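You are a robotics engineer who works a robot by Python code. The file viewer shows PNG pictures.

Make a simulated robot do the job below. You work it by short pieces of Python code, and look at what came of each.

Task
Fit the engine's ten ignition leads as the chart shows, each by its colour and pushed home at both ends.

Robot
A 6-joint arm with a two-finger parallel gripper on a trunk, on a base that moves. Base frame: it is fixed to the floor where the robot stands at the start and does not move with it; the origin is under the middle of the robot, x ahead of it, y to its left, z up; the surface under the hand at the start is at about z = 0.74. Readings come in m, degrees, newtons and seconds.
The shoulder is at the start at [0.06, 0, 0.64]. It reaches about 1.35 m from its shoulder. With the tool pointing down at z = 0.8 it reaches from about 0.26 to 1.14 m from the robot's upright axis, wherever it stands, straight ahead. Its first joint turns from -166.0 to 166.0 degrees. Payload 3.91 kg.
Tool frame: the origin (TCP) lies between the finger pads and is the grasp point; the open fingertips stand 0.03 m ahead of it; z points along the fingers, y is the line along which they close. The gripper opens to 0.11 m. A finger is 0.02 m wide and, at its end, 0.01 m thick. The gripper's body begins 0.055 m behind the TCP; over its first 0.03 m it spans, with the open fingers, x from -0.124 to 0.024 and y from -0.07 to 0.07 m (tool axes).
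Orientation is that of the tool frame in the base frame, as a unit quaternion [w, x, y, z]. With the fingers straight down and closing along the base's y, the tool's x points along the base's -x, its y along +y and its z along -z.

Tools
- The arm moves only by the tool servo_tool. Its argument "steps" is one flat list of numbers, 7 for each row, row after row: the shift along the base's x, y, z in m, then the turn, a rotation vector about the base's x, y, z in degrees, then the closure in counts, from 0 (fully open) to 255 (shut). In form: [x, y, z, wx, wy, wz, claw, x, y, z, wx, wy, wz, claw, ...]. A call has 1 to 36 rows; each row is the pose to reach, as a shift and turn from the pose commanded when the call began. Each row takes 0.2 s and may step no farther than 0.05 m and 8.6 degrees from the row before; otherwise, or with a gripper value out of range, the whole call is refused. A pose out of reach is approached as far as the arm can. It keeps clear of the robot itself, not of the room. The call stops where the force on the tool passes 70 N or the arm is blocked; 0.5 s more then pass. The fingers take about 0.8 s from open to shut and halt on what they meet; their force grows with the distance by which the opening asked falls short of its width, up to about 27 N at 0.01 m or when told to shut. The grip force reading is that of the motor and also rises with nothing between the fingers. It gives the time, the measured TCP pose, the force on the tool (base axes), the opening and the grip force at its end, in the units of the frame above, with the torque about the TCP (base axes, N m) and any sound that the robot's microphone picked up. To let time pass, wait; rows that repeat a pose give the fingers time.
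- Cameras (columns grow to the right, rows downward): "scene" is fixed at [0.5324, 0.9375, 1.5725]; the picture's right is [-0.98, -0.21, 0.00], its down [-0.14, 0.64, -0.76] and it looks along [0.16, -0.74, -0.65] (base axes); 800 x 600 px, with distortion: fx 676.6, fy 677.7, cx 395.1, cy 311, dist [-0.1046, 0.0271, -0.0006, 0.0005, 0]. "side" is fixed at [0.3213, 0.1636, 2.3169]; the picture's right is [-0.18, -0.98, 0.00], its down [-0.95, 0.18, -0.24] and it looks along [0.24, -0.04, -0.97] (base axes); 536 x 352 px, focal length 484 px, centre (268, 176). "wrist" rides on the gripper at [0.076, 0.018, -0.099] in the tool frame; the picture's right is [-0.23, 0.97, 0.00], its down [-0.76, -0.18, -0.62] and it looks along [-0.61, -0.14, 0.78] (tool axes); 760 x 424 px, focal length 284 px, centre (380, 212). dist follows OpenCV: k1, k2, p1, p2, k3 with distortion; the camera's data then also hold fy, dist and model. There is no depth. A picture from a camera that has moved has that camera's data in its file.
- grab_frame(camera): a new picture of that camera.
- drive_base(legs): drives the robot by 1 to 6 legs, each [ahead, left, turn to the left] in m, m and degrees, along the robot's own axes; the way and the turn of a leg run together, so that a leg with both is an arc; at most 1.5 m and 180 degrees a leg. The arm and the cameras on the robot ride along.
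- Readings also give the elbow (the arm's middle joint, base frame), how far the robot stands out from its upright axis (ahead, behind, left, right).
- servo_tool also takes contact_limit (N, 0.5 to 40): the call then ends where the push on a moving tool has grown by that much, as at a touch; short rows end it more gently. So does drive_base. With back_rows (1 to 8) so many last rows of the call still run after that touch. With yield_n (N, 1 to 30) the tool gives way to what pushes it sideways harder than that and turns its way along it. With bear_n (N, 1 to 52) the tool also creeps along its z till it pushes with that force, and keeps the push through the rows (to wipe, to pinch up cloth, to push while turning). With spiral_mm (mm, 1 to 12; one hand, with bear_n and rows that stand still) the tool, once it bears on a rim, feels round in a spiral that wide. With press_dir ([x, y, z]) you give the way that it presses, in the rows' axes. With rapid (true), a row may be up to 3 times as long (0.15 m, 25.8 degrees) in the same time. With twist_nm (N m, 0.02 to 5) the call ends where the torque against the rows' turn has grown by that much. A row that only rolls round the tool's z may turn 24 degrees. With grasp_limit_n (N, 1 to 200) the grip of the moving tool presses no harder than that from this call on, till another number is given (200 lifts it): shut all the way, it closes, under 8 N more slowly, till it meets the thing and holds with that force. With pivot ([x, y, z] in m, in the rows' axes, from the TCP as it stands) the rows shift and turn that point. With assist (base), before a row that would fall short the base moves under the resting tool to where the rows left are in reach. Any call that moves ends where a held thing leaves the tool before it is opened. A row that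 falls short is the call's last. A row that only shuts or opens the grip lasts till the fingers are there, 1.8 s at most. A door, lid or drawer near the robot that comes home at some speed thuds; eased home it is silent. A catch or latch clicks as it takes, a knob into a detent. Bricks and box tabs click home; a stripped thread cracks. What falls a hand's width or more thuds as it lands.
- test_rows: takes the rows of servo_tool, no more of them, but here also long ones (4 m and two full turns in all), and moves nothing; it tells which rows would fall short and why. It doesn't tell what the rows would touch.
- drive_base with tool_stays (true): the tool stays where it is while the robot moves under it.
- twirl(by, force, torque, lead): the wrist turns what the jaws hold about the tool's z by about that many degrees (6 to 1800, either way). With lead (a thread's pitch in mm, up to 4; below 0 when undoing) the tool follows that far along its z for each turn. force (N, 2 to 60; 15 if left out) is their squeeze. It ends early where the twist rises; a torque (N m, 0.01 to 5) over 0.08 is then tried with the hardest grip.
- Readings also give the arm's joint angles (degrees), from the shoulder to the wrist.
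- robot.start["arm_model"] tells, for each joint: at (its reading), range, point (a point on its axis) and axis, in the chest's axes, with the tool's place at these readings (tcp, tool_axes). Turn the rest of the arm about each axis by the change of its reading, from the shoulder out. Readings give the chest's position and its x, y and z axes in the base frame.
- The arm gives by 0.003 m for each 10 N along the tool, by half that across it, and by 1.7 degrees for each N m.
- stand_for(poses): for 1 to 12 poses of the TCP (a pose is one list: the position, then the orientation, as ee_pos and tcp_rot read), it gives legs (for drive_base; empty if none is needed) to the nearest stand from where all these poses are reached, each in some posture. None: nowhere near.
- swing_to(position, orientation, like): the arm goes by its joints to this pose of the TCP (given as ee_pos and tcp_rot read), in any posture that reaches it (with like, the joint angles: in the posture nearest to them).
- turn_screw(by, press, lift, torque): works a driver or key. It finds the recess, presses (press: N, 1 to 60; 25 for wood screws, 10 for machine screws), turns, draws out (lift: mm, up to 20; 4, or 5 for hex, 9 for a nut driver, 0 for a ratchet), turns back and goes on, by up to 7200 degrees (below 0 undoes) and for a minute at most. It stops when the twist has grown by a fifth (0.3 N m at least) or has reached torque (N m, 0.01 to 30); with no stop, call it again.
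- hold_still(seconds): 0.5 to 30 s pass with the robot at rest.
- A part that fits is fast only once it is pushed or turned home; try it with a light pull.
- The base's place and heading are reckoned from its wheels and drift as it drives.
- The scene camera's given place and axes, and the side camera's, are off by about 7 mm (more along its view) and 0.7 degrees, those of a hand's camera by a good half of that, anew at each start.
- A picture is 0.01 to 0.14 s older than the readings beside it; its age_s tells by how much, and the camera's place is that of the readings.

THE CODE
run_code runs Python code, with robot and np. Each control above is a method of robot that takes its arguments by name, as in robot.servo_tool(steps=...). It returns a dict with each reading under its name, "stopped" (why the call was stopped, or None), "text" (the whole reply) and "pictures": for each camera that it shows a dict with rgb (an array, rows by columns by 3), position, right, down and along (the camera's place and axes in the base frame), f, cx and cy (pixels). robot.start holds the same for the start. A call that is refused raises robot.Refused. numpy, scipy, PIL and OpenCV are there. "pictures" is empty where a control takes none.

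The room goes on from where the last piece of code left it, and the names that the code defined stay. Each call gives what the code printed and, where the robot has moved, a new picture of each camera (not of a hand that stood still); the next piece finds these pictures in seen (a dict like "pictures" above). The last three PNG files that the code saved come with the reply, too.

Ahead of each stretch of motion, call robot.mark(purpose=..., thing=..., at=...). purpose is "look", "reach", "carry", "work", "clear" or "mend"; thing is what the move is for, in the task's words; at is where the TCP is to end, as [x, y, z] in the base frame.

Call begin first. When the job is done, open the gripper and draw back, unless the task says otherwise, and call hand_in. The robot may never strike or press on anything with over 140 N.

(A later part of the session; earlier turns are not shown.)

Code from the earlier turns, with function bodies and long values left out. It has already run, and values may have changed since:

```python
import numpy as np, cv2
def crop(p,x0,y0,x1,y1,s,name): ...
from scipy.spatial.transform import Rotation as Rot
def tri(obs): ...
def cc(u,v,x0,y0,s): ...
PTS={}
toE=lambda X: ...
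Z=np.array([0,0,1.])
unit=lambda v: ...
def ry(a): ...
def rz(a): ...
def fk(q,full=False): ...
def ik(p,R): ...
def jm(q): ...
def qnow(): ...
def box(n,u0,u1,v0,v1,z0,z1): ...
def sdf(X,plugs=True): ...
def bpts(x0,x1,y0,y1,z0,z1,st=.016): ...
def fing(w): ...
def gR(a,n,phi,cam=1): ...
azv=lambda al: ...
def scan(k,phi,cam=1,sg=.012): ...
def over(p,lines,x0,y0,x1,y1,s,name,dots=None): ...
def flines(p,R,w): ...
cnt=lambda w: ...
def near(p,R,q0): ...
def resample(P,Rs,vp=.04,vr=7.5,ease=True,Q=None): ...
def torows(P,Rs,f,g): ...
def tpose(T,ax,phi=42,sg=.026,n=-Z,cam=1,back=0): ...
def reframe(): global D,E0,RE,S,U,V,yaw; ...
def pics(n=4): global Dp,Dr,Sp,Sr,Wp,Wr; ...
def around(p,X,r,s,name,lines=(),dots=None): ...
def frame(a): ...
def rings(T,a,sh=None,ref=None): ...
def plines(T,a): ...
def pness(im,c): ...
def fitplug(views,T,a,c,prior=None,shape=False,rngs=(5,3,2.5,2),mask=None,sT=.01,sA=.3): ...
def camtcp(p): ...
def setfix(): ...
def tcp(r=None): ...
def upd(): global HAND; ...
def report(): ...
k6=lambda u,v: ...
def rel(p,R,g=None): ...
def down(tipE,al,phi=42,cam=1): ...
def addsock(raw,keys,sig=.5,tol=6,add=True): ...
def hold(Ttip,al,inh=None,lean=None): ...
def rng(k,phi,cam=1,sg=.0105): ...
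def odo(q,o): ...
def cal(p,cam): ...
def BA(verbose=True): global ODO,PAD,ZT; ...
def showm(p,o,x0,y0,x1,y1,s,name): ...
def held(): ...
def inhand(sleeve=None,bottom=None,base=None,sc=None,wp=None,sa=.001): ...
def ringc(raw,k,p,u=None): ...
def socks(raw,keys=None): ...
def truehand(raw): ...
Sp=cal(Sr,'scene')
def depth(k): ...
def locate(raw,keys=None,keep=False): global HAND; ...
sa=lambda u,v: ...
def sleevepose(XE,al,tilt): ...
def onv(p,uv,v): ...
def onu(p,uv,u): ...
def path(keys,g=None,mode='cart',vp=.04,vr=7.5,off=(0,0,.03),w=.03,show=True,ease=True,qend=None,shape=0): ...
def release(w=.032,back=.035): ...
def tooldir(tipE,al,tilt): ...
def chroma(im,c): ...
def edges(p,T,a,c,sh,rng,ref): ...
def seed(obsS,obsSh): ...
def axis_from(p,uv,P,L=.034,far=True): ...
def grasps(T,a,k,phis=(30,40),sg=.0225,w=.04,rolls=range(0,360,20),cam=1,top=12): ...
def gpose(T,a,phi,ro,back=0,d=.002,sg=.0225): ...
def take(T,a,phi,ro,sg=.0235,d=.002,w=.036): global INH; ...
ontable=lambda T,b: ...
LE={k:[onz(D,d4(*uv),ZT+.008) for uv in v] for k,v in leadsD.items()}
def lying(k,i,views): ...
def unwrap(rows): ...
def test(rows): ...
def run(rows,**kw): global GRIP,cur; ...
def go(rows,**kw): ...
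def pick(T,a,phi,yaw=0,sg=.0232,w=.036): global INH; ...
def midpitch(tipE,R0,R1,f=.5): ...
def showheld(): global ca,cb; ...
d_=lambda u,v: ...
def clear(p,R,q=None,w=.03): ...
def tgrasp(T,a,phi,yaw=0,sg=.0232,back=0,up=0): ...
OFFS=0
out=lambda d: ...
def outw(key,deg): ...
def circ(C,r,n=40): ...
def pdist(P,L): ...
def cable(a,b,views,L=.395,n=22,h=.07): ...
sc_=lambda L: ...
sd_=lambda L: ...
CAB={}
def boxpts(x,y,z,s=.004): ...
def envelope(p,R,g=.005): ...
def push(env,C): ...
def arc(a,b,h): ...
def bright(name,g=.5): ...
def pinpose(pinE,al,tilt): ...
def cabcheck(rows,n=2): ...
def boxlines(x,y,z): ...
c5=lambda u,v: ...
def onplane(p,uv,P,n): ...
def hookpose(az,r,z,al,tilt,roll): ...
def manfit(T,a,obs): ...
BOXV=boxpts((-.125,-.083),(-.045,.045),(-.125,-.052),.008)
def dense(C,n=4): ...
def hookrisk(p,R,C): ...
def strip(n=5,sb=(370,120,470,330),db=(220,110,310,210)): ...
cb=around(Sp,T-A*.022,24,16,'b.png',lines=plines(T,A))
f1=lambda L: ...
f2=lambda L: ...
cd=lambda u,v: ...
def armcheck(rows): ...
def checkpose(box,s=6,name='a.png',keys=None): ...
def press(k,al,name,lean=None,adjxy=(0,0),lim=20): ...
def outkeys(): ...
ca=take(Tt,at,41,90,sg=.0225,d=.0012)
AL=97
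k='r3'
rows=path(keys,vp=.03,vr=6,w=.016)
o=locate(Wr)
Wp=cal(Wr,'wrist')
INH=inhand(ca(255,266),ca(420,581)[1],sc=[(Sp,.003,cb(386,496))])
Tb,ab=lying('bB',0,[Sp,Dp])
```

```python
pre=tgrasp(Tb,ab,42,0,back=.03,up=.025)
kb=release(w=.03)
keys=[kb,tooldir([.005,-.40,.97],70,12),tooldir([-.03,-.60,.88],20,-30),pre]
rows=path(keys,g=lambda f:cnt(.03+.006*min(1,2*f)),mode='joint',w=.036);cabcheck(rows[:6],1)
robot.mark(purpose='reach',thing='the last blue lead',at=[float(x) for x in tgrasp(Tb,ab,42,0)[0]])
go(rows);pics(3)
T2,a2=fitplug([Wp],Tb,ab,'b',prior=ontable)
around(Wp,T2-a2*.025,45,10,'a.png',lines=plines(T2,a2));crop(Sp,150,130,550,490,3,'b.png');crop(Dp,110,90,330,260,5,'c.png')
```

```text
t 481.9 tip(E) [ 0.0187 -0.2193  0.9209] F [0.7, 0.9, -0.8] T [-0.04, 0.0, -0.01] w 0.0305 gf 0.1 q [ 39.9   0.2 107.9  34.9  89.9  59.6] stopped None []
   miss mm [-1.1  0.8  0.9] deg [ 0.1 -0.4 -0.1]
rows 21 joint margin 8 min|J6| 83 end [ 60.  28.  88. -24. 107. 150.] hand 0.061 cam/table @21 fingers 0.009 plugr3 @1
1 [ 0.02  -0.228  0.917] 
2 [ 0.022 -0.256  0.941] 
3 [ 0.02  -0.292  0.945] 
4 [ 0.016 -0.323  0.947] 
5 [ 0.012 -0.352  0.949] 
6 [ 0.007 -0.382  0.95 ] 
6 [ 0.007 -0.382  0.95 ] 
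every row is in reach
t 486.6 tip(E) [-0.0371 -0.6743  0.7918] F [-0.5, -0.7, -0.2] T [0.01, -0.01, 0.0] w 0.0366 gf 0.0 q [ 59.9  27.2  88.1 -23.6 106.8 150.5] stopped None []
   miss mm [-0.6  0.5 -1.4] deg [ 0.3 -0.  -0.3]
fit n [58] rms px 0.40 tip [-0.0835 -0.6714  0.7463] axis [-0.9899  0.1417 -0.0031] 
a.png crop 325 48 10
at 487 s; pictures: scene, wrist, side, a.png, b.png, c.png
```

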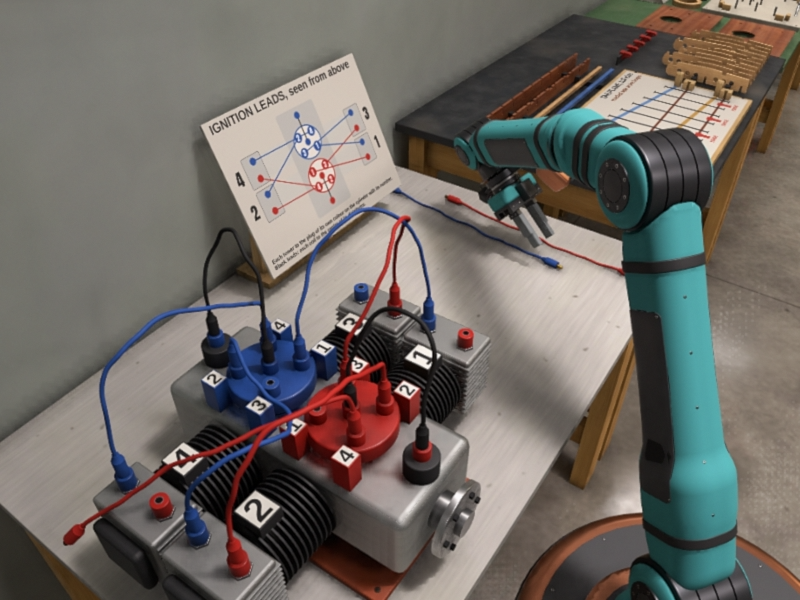

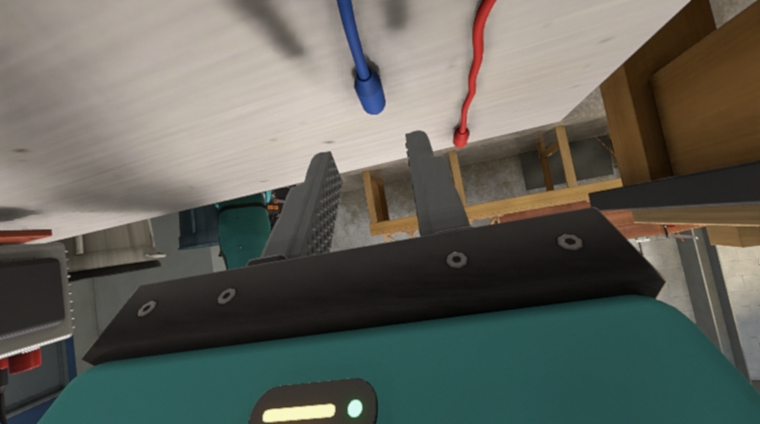

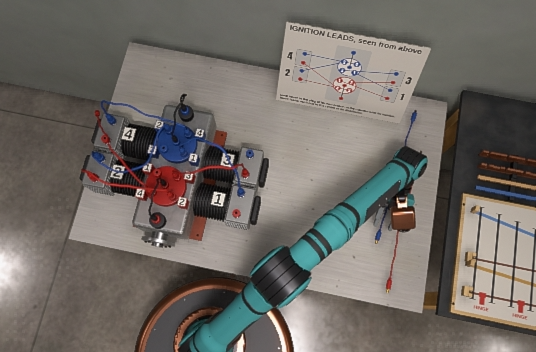

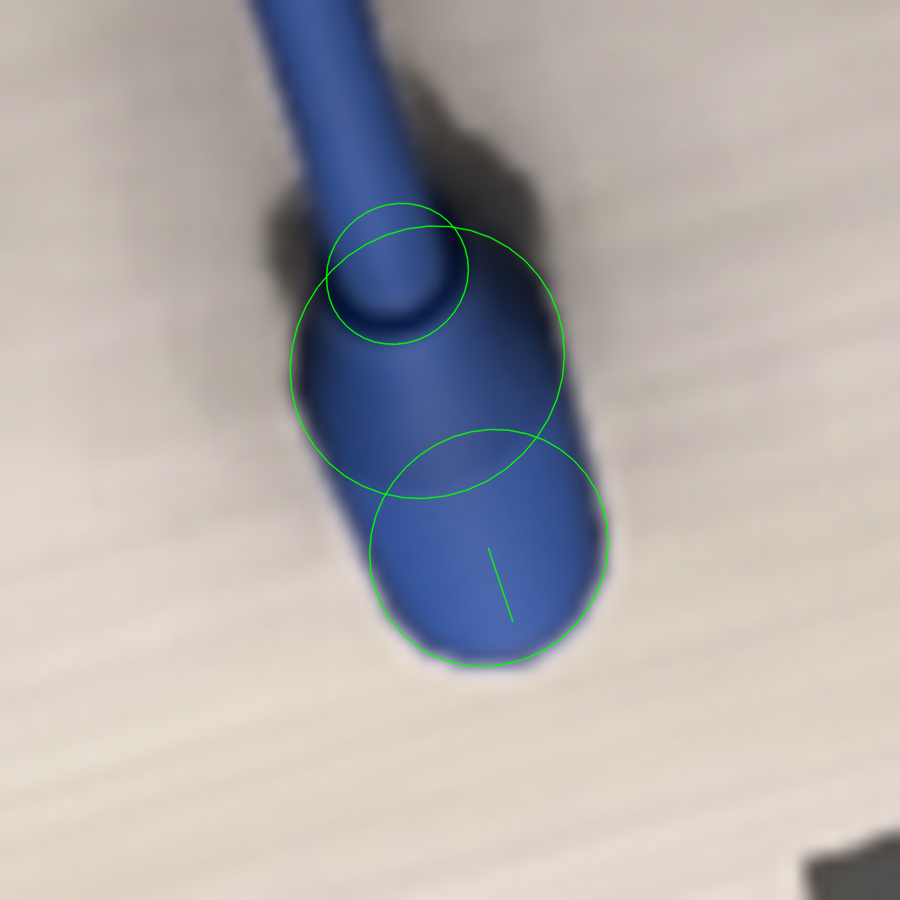

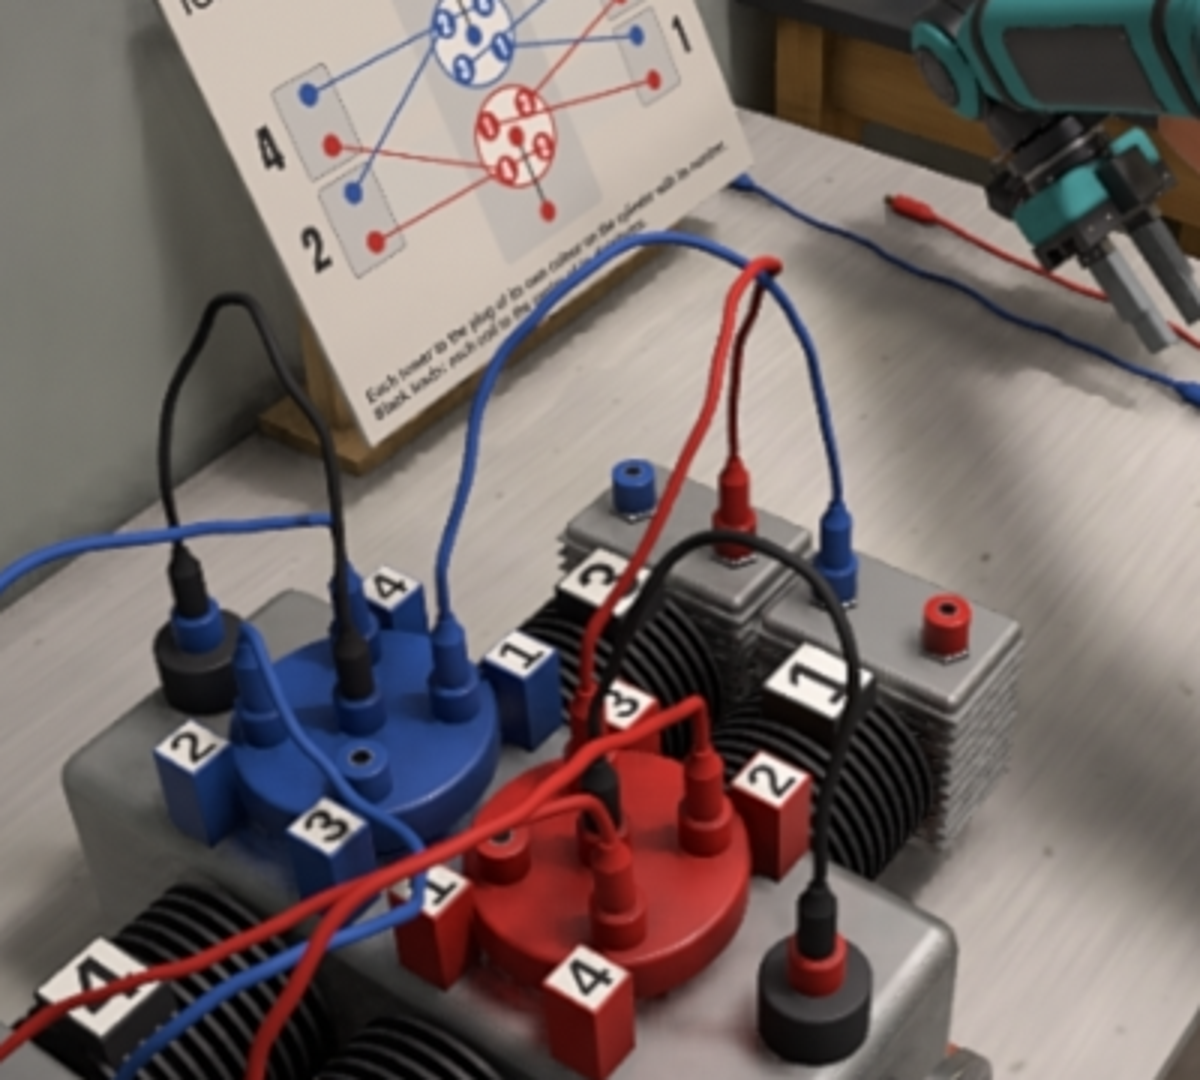

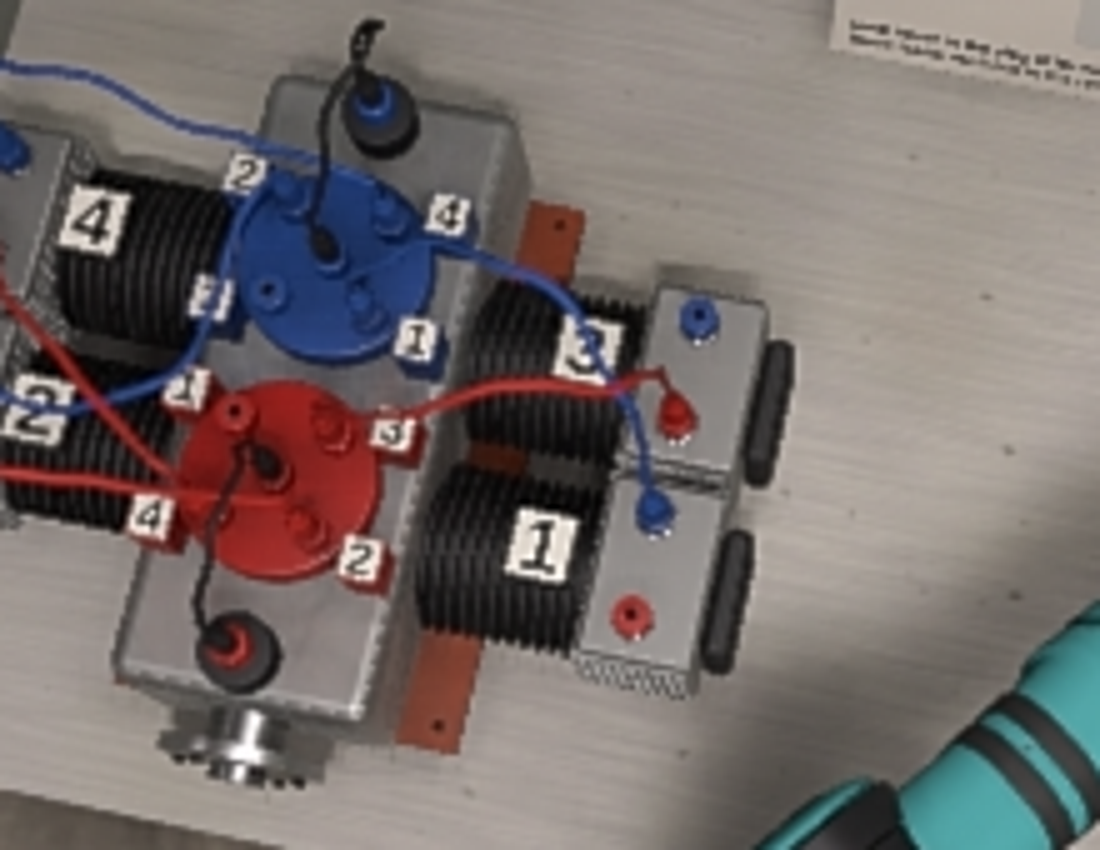

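```python
sp=np.array([cc(u,v,150,130,3) for u,v in [(586,690),(590,645),(622,592),(650,540),(682,470),(708,410),(722,350),(730,300),(752,270),(775,264),(762,290),(743,330),(733,380),(733,455)]])
dp=np.array([cc(u,v,110,90,5) for u,v in [(325,420),(360,420),(405,418),(440,400),(480,388),(540,385),(600,388),(635,380),(660,373),(672,395),(676,405)]])
CAB['R3']=cable('R3','r3',[(Sp,sp),(Dp,dp)]);print(np.round(toE(CAB['R3']),3))
S2,D2=Sp,Dp
T3=T2*.7+Tb*.3;a3=unit(a2*.6+ab*.4)
ca=pick(T3,a3,42,0);bright('a.png',.7)
```

```text
R3 cost 19 len 0.403
[[-0.038 -0.03   0.978]
 [-0.039 -0.034  0.997]
 [-0.045 -0.04   1.015]
 [-0.051 -0.046  1.032]
 [-0.054 -0.056  1.048]
 [-0.055 -0.069  1.062]
 [-0.055 -0.083  1.075]
 [-0.053 -0.099  1.086]
 [-0.047 -0.114  1.096]
 [-0.04  -0.13   1.104]
 [-0.032 -0.147  1.106]
 [-0.027 -0.165  1.105]
 [-0.023 -0.182  1.098]
 [-0.018 -0.198  1.089]
 [-0.008 -0.21   1.078]
 [-0.    -0.216  1.062]
 [ 0.007 -0.218  1.044]
 [ 0.014 -0.218  1.026]
 [ 0.017 -0.218  1.007]
 [ 0.019 -0.219  0.987]
 [ 0.02  -0.22   0.968]
 [ 0.02  -0.221  0.948]]
rows 4 joint margin 9 min|J6| 102 end [ 61.  28.  93. -23. 102. 153.] hand 0.015 cam/table @4 fingers 0.001 table @4
t 488.3 tip(E) [-0.0584 -0.6731  0.7506] F [-0.6, -0.3, 0.2] T [0.03, 0.0, 0.0] w 0.0148 gf 27.1 q [ 60.9  27.4  92.8 -23.3 102.2 152.6] stopped None []
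   miss mm [1.7 0.3 2.4] deg [-0.1  0.1 -0. ]
a.png crop 341 128 14
at 488 s; pictures: scene, wrist, side, a.png
```

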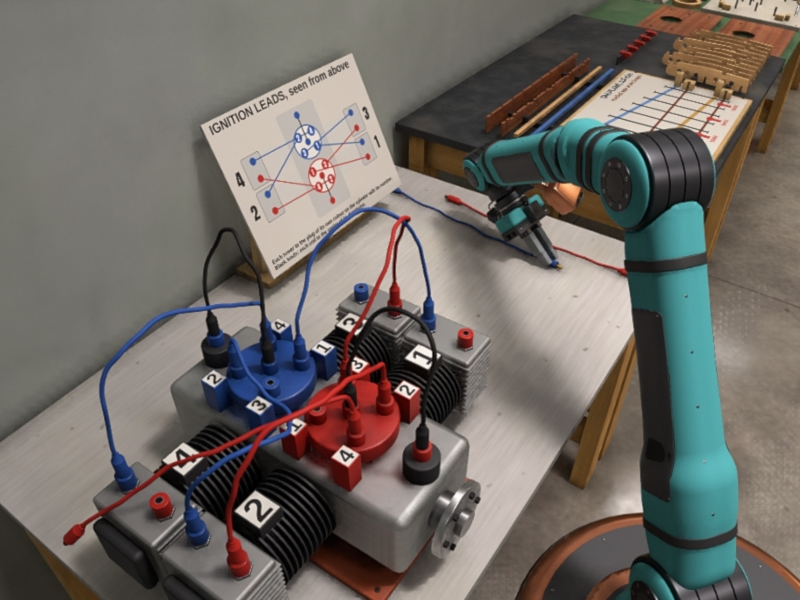

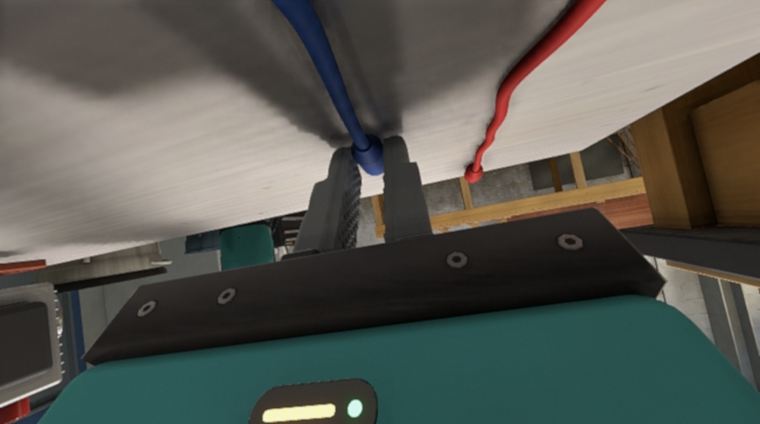

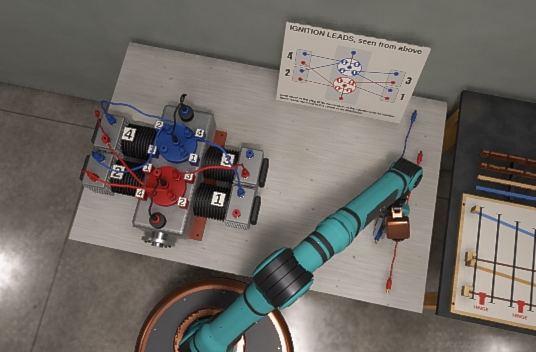

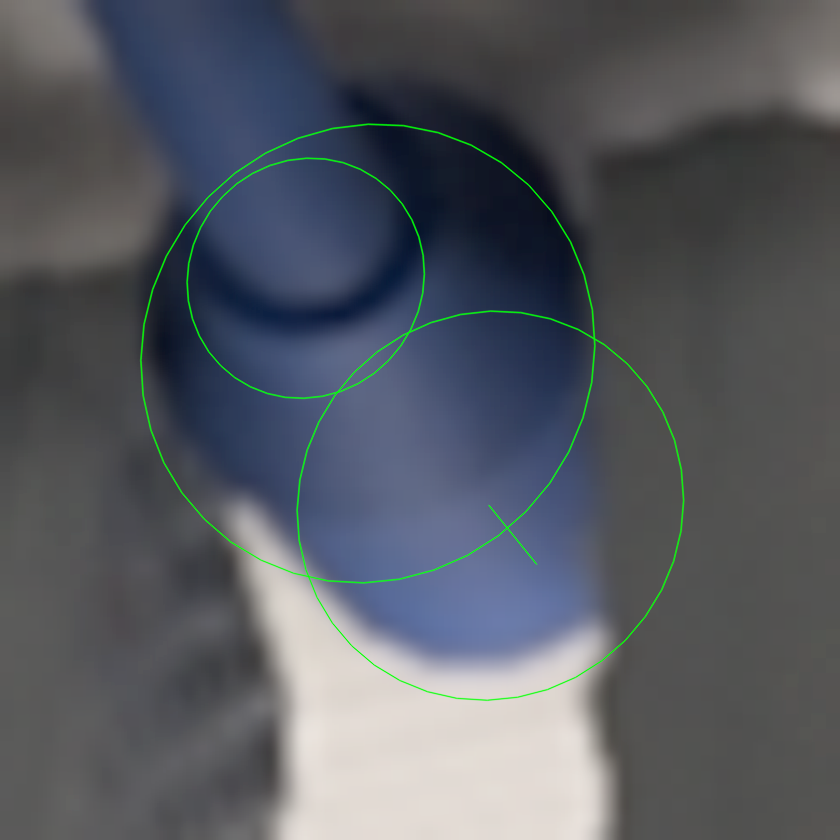

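```python
INH0=INH;INH=inhand(ca(305,216),ca(490,664)[1])
keys=[tooldir([-.045,-.672,.82],-8,-44),tooldir([.01,-.665,.98],10,-22),tooldir([.05,-.62,1.12],55,0),tooldir([.06,-.52,1.15],130,-2),tooldir([.065,-.38,1.15],205,2),tooldir([.066,-.195,1.14],266,15)]
rows=path(keys,mode='joint',vp=.04,vr=8,shape=6,w=.016);cabcheck(rows[-8:],2);armcheck(rows);print(np.abs(np.diff(rows[:,:3],axis=0)).max())
print(np.round(toE(CAB['BC']),3));print(np.round(toE(CAB['B2']),3));print(np.round(toE(CAB['B4']),3))
```

```text
inhand d [1.7 0.1] tilt -0.9 scene off [0. 0. 0.] res [-0.5  0.1  0. ] [-0.0145  0.      0.0483] [-0.6812  0.      0.7321]
rows 45 joint margin 11 min|J6| 101 end [ 17.   2.  79. -15. 102. -83.] hand 0.025 cam/table @1 fingers 0.009 table @1
1 [ 0.074 -0.295  1.127] 
3 [ 0.071 -0.247  1.124] 
5 [ 0.068 -0.211  1.121] 
7 [ 0.067 -0.19   1.119] 
8 [ 0.067 -0.186  1.119] 
forearm to cable (np.float64(0.169), 'R3', 45)
0.037903641002240196
[[ 0.068  0.     0.978]
 [ 0.068  0.     0.998]
 [ 0.07   0.     1.018]
 [ 0.073  0.     1.036]
 [ 0.077  0.     1.054]
 [ 0.082  0.     1.069]
 [ 0.087  0.     1.083]
 [ 0.094  0.     1.094]
 [ 0.101  0.     1.102]
 [ 0.108  0.     1.108]
 [ 0.116  0.     1.11 ]
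 [ 0.124  0.     1.11 ]
 [ 0.131  0.     1.106]
 [ 0.139  0.     1.1  ]
 [ 0.146  0.     1.091]
 [ 0.152  0.     1.079]
 [ 0.158  0.     1.065]
 [ 0.163  0.     1.049]
 [ 0.166  0.     1.031]
 [ 0.169 -0.     1.012]
 [ 0.171 -0.     0.993]
 [ 0.172 -0.     0.972]]
[[ 0.098  0.03   0.978]
 [ 0.092  0.033  0.993]
 [ 0.077  0.038  0.994]
 [ 0.064  0.044  0.983]
 [ 0.051  0.049  0.97 ]
 [ 0.037  0.052  0.959]
 [ 0.02   0.056  0.952]
 [ 0.002  0.056  0.953]
 [-0.016  0.059  0.957]
 [-0.032  0.069  0.963]
 [-0.045  0.08   0.972]
 [-0.056  0.092  0.982]
 [-0.067  0.105  0.993]
 [-0.072  0.119  1.005]
 [-0.071  0.137  1.012]
 [-0.064  0.155  1.015]
 [-0.054  0.171  1.014]
 [-0.046  0.188  1.007]
 [-0.037  0.202  0.997]
 [-0.028  0.213  0.984]
 [-0.023  0.22   0.967]
 [-0.02   0.221  0.948]]
[[ 0.098 -0.03   0.978]
 [ 0.097 -0.029  0.996]
 [ 0.095 -0.024  1.011]
 [ 0.095 -0.009  1.022]
 [ 0.096  0.007  1.032]
 [ 0.095  0.022  1.042]
 [ 0.092  0.037  1.053]
 [ 0.09   0.053  1.063]
 [ 0.09   0.069  1.073]
 [ 0.093  0.086  1.081]
 [ 0.095  0.103  1.086]
 [ 0.097  0.121  1.088]
 [ 0.097  0.14   1.085]
 [ 0.097  0.158  1.079]
 [ 0.1    0.175  1.07 ]
 [ 0.104  0.19   1.059]
 [ 0.105  0.201  1.043]
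 [ 0.103  0.208  1.025]
 [ 0.103  0.213  1.006]
 [ 0.103  0.217  0.987]
 [ 0.103  0.22   0.968]
 [ 0.104  0.222  0.948]]
at 488 s; pictures: none, as the robot has not moved
```

```python
k='B3';AL=-83
robot.mark(purpose='carry',thing='the last blue lead to tower 3 of the blue distributor',at=[float(x) for x in hold(PTS[k],AL)[0]])
go(rows);pics(3)
crop(Sp,200,30,600,390,3,'a.png');crop(Dp,150,70,350,240,5,'b.png')
```

```text
every row is in reach
t 498.4 tip(E) [ 0.0661 -0.1964  1.1382] F [0.4, -1.1, 0.2] T [0.03, 0.03, 0.0] w 0.0149 gf 26.7 q [ 17.2   1.3  79.  -15.1 101.6 -83.5] stopped None []
   miss mm [-0.3 -1.3 -1.8] deg [ 0.   0.2 -0. ]
at 500 s; pictures: scene, wrist, side, a.png, b.png
```

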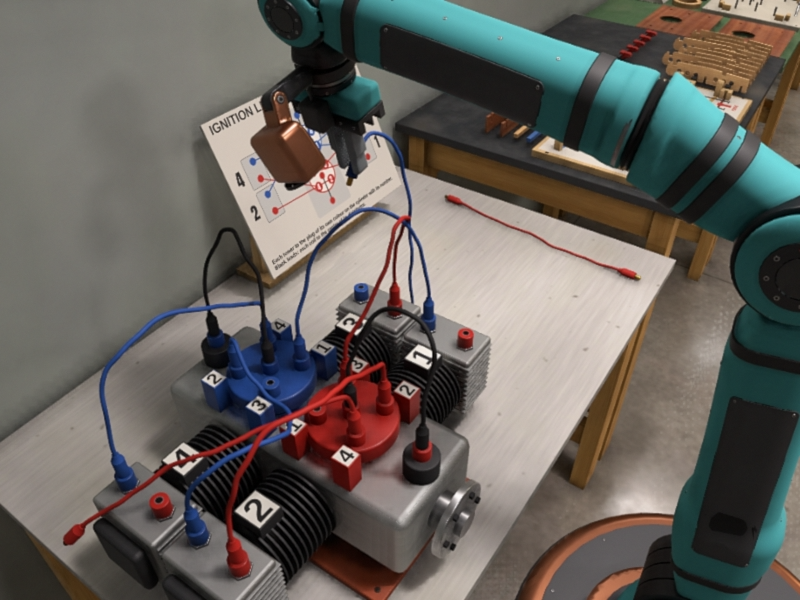

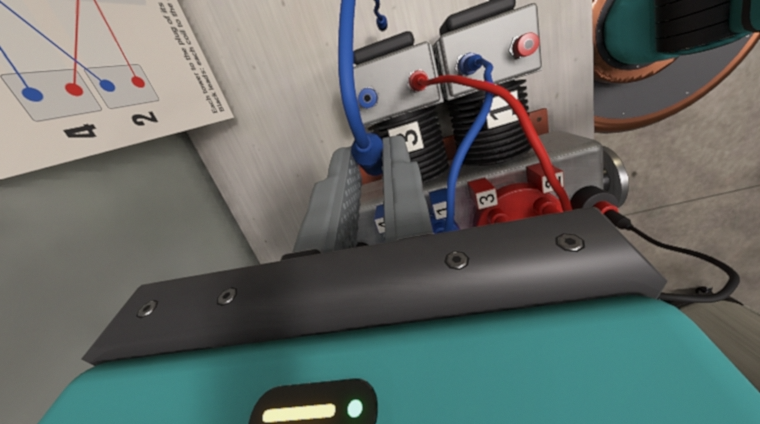

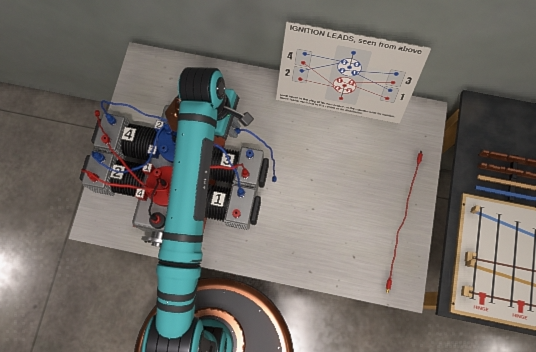

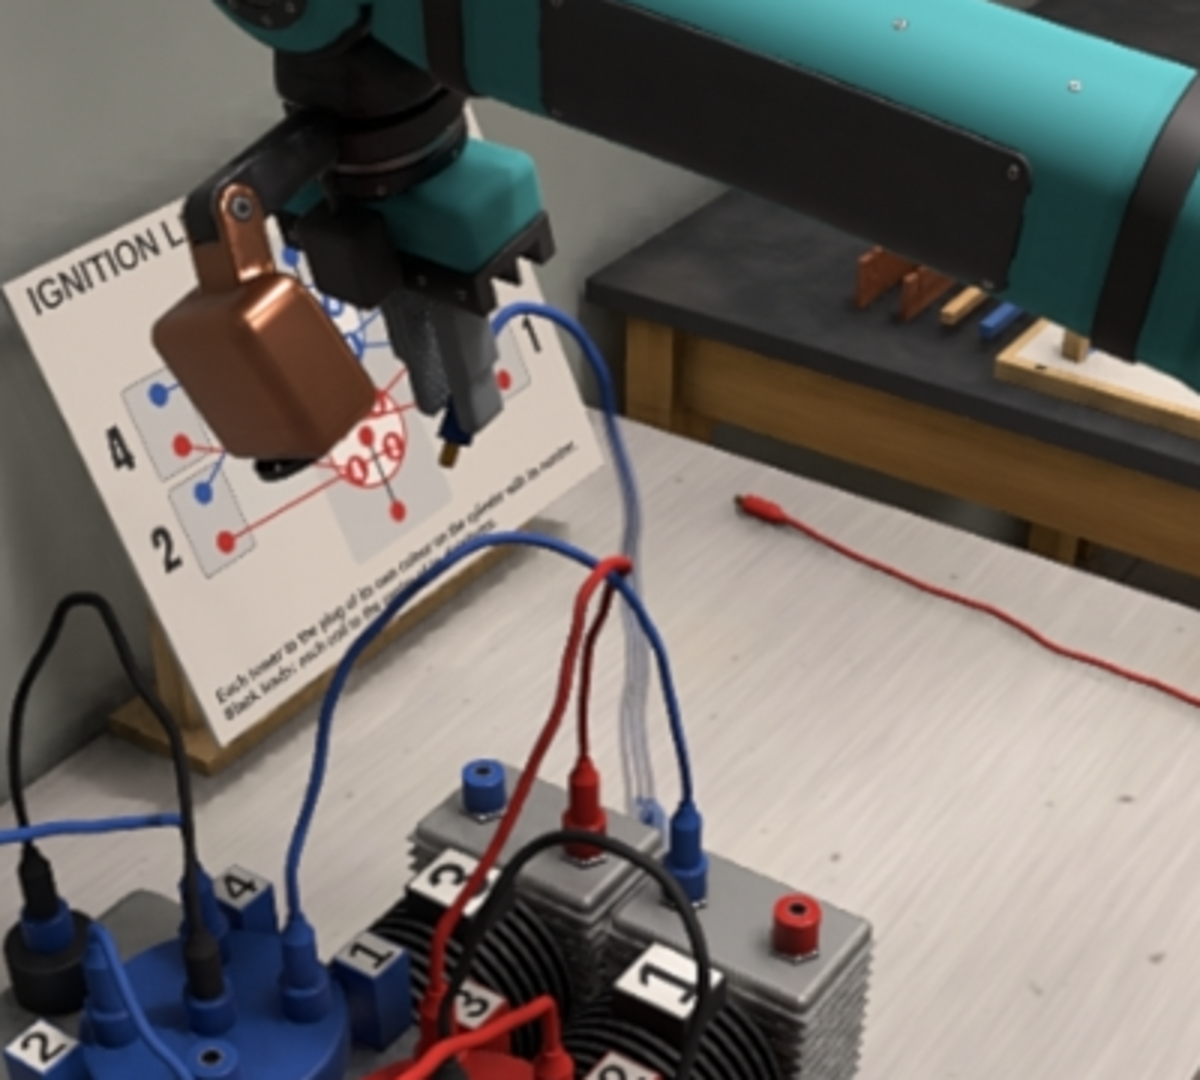

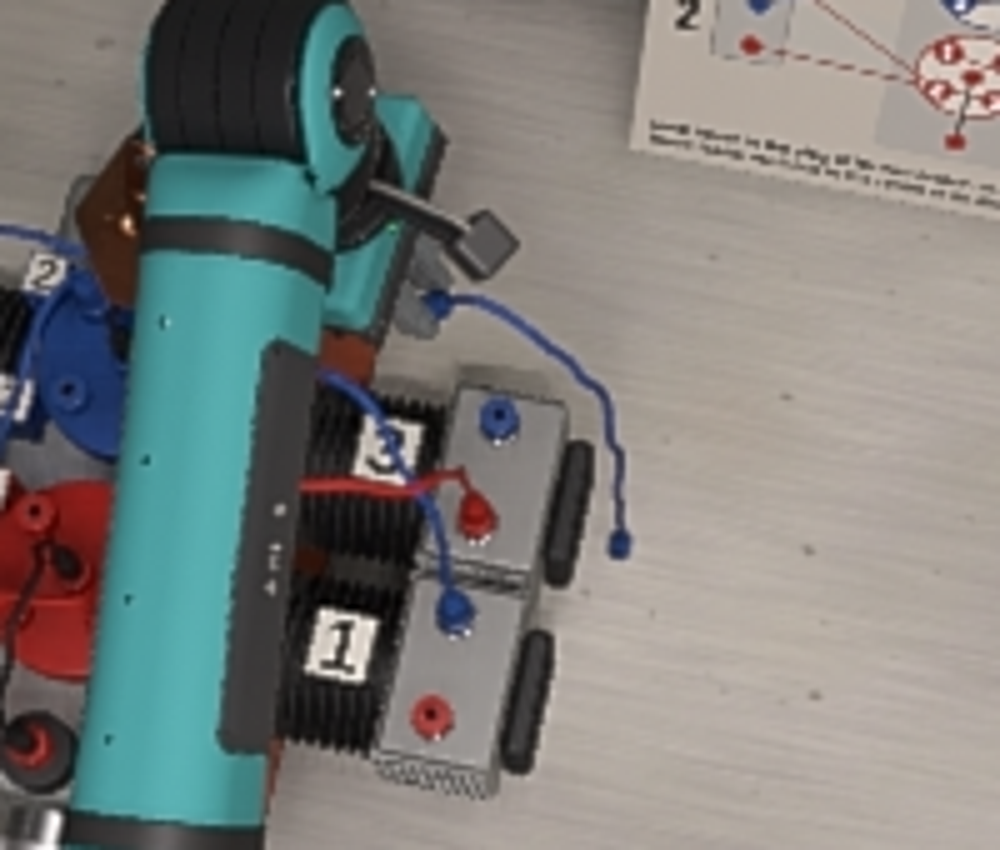

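```python
pics(3)
X,e=tri([(Wp,np.array([382,22.])),(Dp,cc(620,545,150,70,5))]);print(toE(X),e)
print(toE(held()[0]))
def dcab(P): return {n:round(float(np.linalg.norm(dense(C)-P,axis=1).min()),3) for n,C in CAB.items() if np.linalg.norm(dense(C)-P,axis=1).min()<.03}
keys=[pinpose([.073,-.12,1.095],270,15),pinpose([.07,-.065,1.072],271,17),pinpose([.047,-.012,1.045],274,22),pinpose([.037,.027,1.005],AL,31),hold(PTS[k]+Z*.014,AL)]
rows=path(keys,vp=.022,vr=5,shape=2,w=.016);test(rows);cabcheck(rows,1);armcheck(rows)
p0,R0=tcp()
for i,r in enumerate(rows):
    pp=p0+r[:3];RR=Rot.from_rotvec(np.radians(r[3:6])).as_matrix()@R0
    print(i+1,dcab(pp+RR@INH[0]),{n:round(float(hookrisk(pp,RR,C)),3) for n,C in CAB.items() if hookrisk(pp,RR,C)<.03})
crop(Wp,280,0,520,200,4,'a.png')
```

```text
[ 0.042  -0.3074  0.825 ] [array([0.5, 0.4]), array([ 0.2, -0.1])]
[ 0.0667 -0.1872  1.1168]
rows 16 joint margin 14 min|J6| 99 end [-13.   7.  95. -37.  99. -61.] hand 0.033 copper/plugb2 @16 fingers 0.022 plugBC @16
every row is in reach
1 [ 0.068 -0.177  1.114] 
2 [ 0.071 -0.157  1.108] 
3 [ 0.072 -0.137  1.101] 
4 [ 0.073 -0.117  1.094] 
5 [ 0.074 -0.098  1.086] 
6 [ 0.073 -0.079  1.078] 
7 [ 0.068 -0.061  1.07 ] 
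8 [ 0.061 -0.044  1.062] 
9 [ 0.054 -0.027  1.054] 
10 [ 0.047 -0.011  1.044] 
11 [0.042 0.003 1.033] 
12 [0.039 0.017 1.02 ] 
13 [0.037 0.026 1.005] 
14 [0.037 0.029 0.987] 
15 [0.038 0.03  0.968] R4:4
16 [0.038 0.03  0.958] R4:16
16 [0.038 0.03  0.958] R4:16
forearm to cable (np.float64(0.035), 'R2', 16)
1 {} {}
2 {} {}
3 {} {}
4 {} {}
5 {} {}
6 {'B1': 0.03} {}
7 {'B1': 0.029} {}
8 {} {}
9 {} {}
10 {'BC': 0.029} {}
11 {} {}
12 {} {'B4': 0.025}
13 {} {'B4': 0.028}
14 {'B2': 0.028} {'B4': 0.029}
15 {'B2': 0.022} {'B2': 0.007, 'B4': 0.029, 'R4': 0.017}
16 {'B2': 0.022} {'B2': 0.001, 'B4': 0.029, 'R4': 0.0}
at 500 s; pictures: scene, wrist, side, a.png
```

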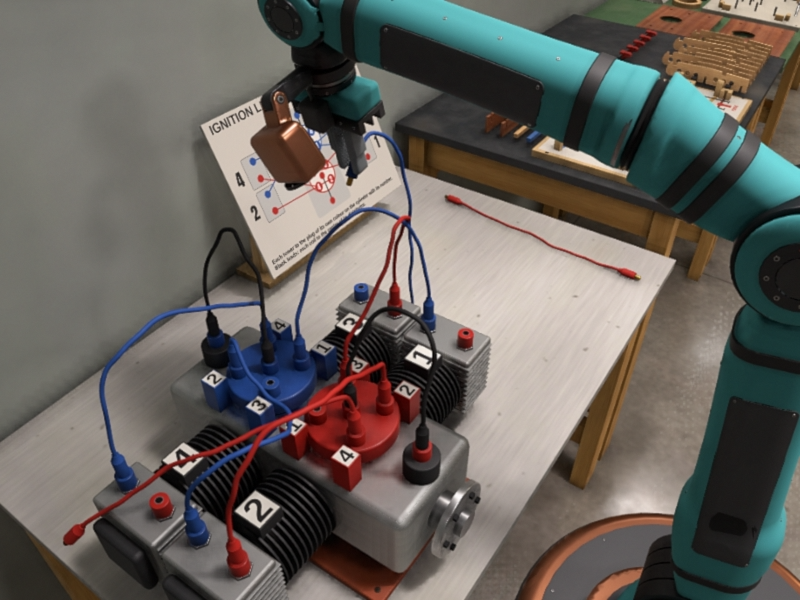

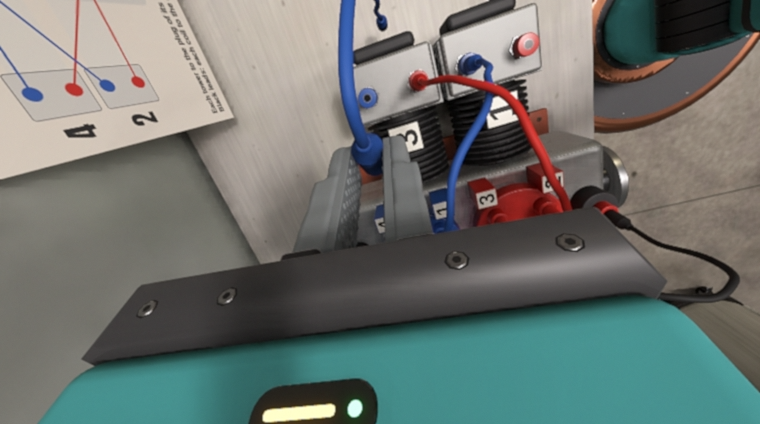

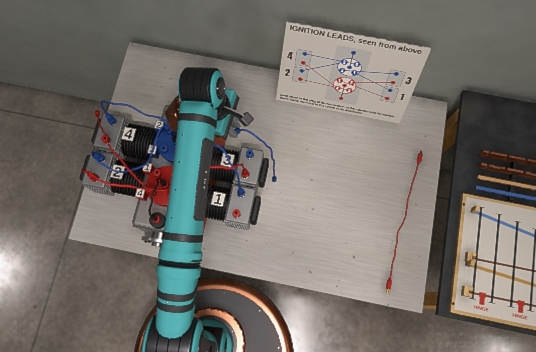

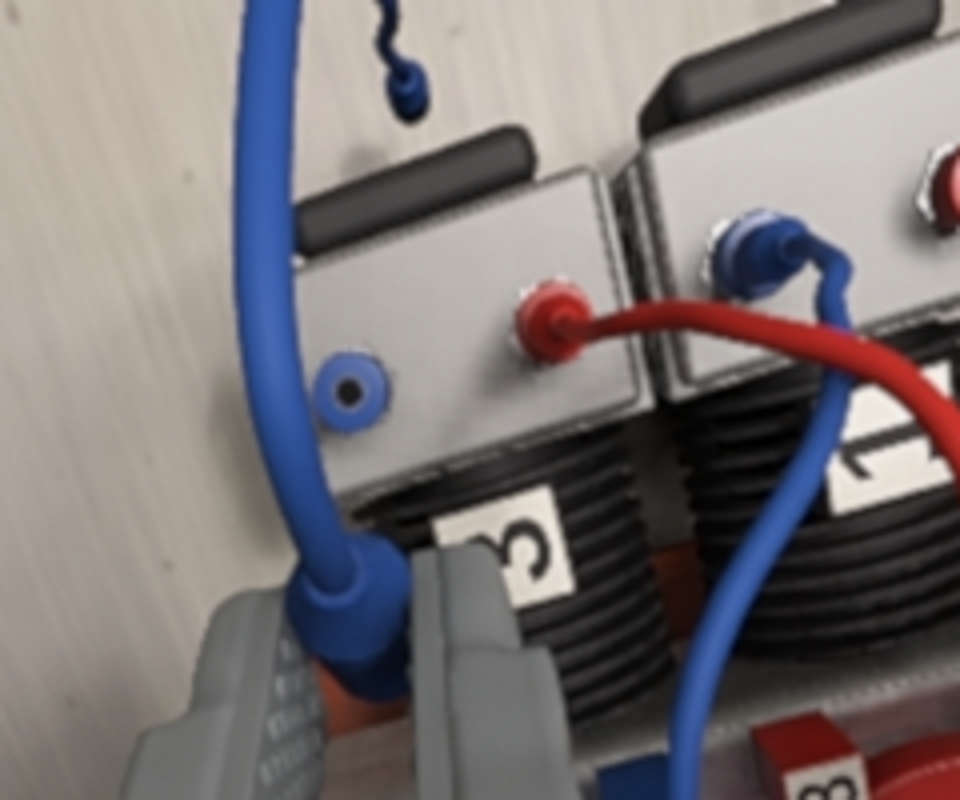

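```python
print(np.round(toE(CAB['R4']),3))
for al in (262,266,270,273,277,282):
    for h in (.014,-.013):
        p,R=hold(PTS[k]+Z*h,al);e=envelope(p,R);q=near(p,R,qnow())
        print(al,h,{n:round(push(e,C)*1000) for n,C in CAB.items() if push(e,C)>0},{n:round(float(hookrisk(p,R,C)),3) for n,C in CAB.items() if hookrisk(p,R,C)<.04},clear(p,R,q,.028),round(jm(q)))
p,R=hold(PTS[k]-Z*.013,273);B=toE(BOXV@R.T+p);print(B.min(0),B.max(0),B[B[:,2].argmin()])
```

```text
[[-0.097  0.03   0.978]
 [-0.098  0.032  0.997]
 [-0.093  0.042  1.01 ]
 [-0.085  0.058  1.013]
 [-0.074  0.074  1.012]
 [-0.063  0.089  1.009]
 [-0.053  0.105  1.004]
 [-0.042  0.12   0.999]
 [-0.032  0.134  0.993]
 [-0.021  0.149  0.987]
 [-0.011  0.164  0.981]
 [ 0.002  0.177  0.977]
 [ 0.016  0.188  0.97 ]
 [ 0.03   0.198  0.962]
 [ 0.041  0.209  0.951]
 [ 0.051  0.219  0.939]
 [ 0.062  0.231  0.927]
 [ 0.072  0.242  0.916]
 [ 0.082  0.253  0.904]
 [ 0.093  0.263  0.892]
 [ 0.105  0.273  0.882]
 [ 0.117  0.281  0.871]]
262 0.014 {'B4': 16, 'R4': 6} {'B4': 0.001, 'R4': 0.02} (np.float64(0.034), 'copper/plugb4', np.float64(0.0157), 'plugBC') 8
262 -0.013 {'B2': 9, 'B4': 16, 'R4': 13} {'B4': 0.001, 'R4': 0.0} (np.float64(0.0164), 'copper/plugb4', np.float64(0.0063), 'B3') 10
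266 0.014 {'B4': 12, 'R4': 7} {'B2': 0.034, 'B4': 0.005, 'R4': 0.011} (np.float64(0.0316), 'copper/plugb4', np.float64(0.0169), 'plugBC') 10
266 -0.013 {'B2': 10, 'B4': 12, 'R4': 16} {'B2': 0.028, 'B4': 0.005, 'R4': 0.0} (np.float64(0.0138), 'copper/plugb4', np.float64(0.0063), 'B3') 12
270 0.014 {'B4': 7, 'R4': 12} {'B2': 0.021, 'B4': 0.014, 'R4': 0.002} (np.float64(0.0302), 'copper/plugb2', np.float64(0.0182), 'plugBC') 12
270 -0.013 {'B2': 12, 'B4': 7, 'R4': 24} {'B2': 0.015, 'B4': 0.014, 'R4': 0.0} (np.float64(0.0136), 'copper/plugb2', np.float64(0.0063), 'B3') 14
273 0.014 {'R4': 15} {'B2': 0.011, 'B4': 0.02, 'R4': 0.001} (np.float64(0.0301), 'copper/plugb2', np.float64(0.0192), 'plugBC') 13
273 -0.013 {'B2': 9, 'R4': 23} {'B2': 0.004, 'B4': 0.02, 'R4': 0.0} (np.float64(0.0119), 'copper/plugb2', np.float64(0.0063), 'B3') 16
277 0.014 {'R4': 16} {'B2': 0.001, 'B4': 0.029, 'R4': 0.0} (np.float64(0.0328), 'copper/plugb2', np.float64(0.0207), 'plugBC') 16
277 -0.013 {'B2': 9, 'R4': 32} {'B2': 0.001, 'B4': 0.029, 'R4': 0.0} (np.float64(0.0152), 'copper/plugb2', np.float64(0.0063), 'B3') 18
282 0.014 {'B2': 5, 'R4': 14} {'R2': 0.039, 'B2': 0.0, 'B4': 0.04, 'R4': 0.001} (np.float64(0.0347), 'copper/plugb2', np.float64(0.0226), 'plugBC') 19
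282 -0.013 {'B2': 13, 'R4': 33} {'R2': 0.037, 'B2': 0.0, 'B4': 0.04, 'R4': 0.0} (np.float64(0.0173), 'copper/plugb2', np.float64(0.0063), 'B3') 21
[-0.0172  0.1457  0.9293] [0.0768 0.2307 1.0113] [0.0752 0.1811 0.9293]
at 500 s; pictures: none, as the robot has not moved
```

```python
AL=273
keys=[pinpose([.073,-.12,1.095],270,15),pinpose([.07,-.065,1.072],271,17),pinpose([.047,-.012,1.045],273,22),pinpose([.037,.027,1.005],274,31),hold(PTS[k]+Z*.014,AL)]
rows=path(keys,vp=.022,vr=5,shape=2,w=.016);go(rows)
pics(3);o=locate(Wr);print(list(o));Wp=cal(Wr,'wrist');depth(k);showheld();crop(Sp,80,170,500,540,3,'c.png')
```

```text
rows 16 joint margin 13 min|J6| 99 end [-12.   8.  94. -36. 102. -58.] hand 0.030 copper/plugb2 @16 fingers 0.021 plugBC @16
every row is in reach
t 504.8 tip(E) [0.0391 0.0331 0.9806] F [0.7, -1.3, 0.1] T [0.04, 0.01, 0.01] w 0.0149 gf 26.9 q [-12.4   7.3  94.3 -36.3 101.3 -58.4] stopped None []
   miss mm [ 1.5  1.1 -0.8] deg [ 0.  -0.1  0.4]
{'R1': [-2.3, -1.5]}
pose fix mm [-0.6  1.3 -0.1] res px 0.05
['R1']
depth -13.1 mm, off [1.  2.4]
a.png crop 341 125 12
b.png crop 233 331 12
at 505 s; pictures: scene, wrist, side, a.png, b.png, c.png
```

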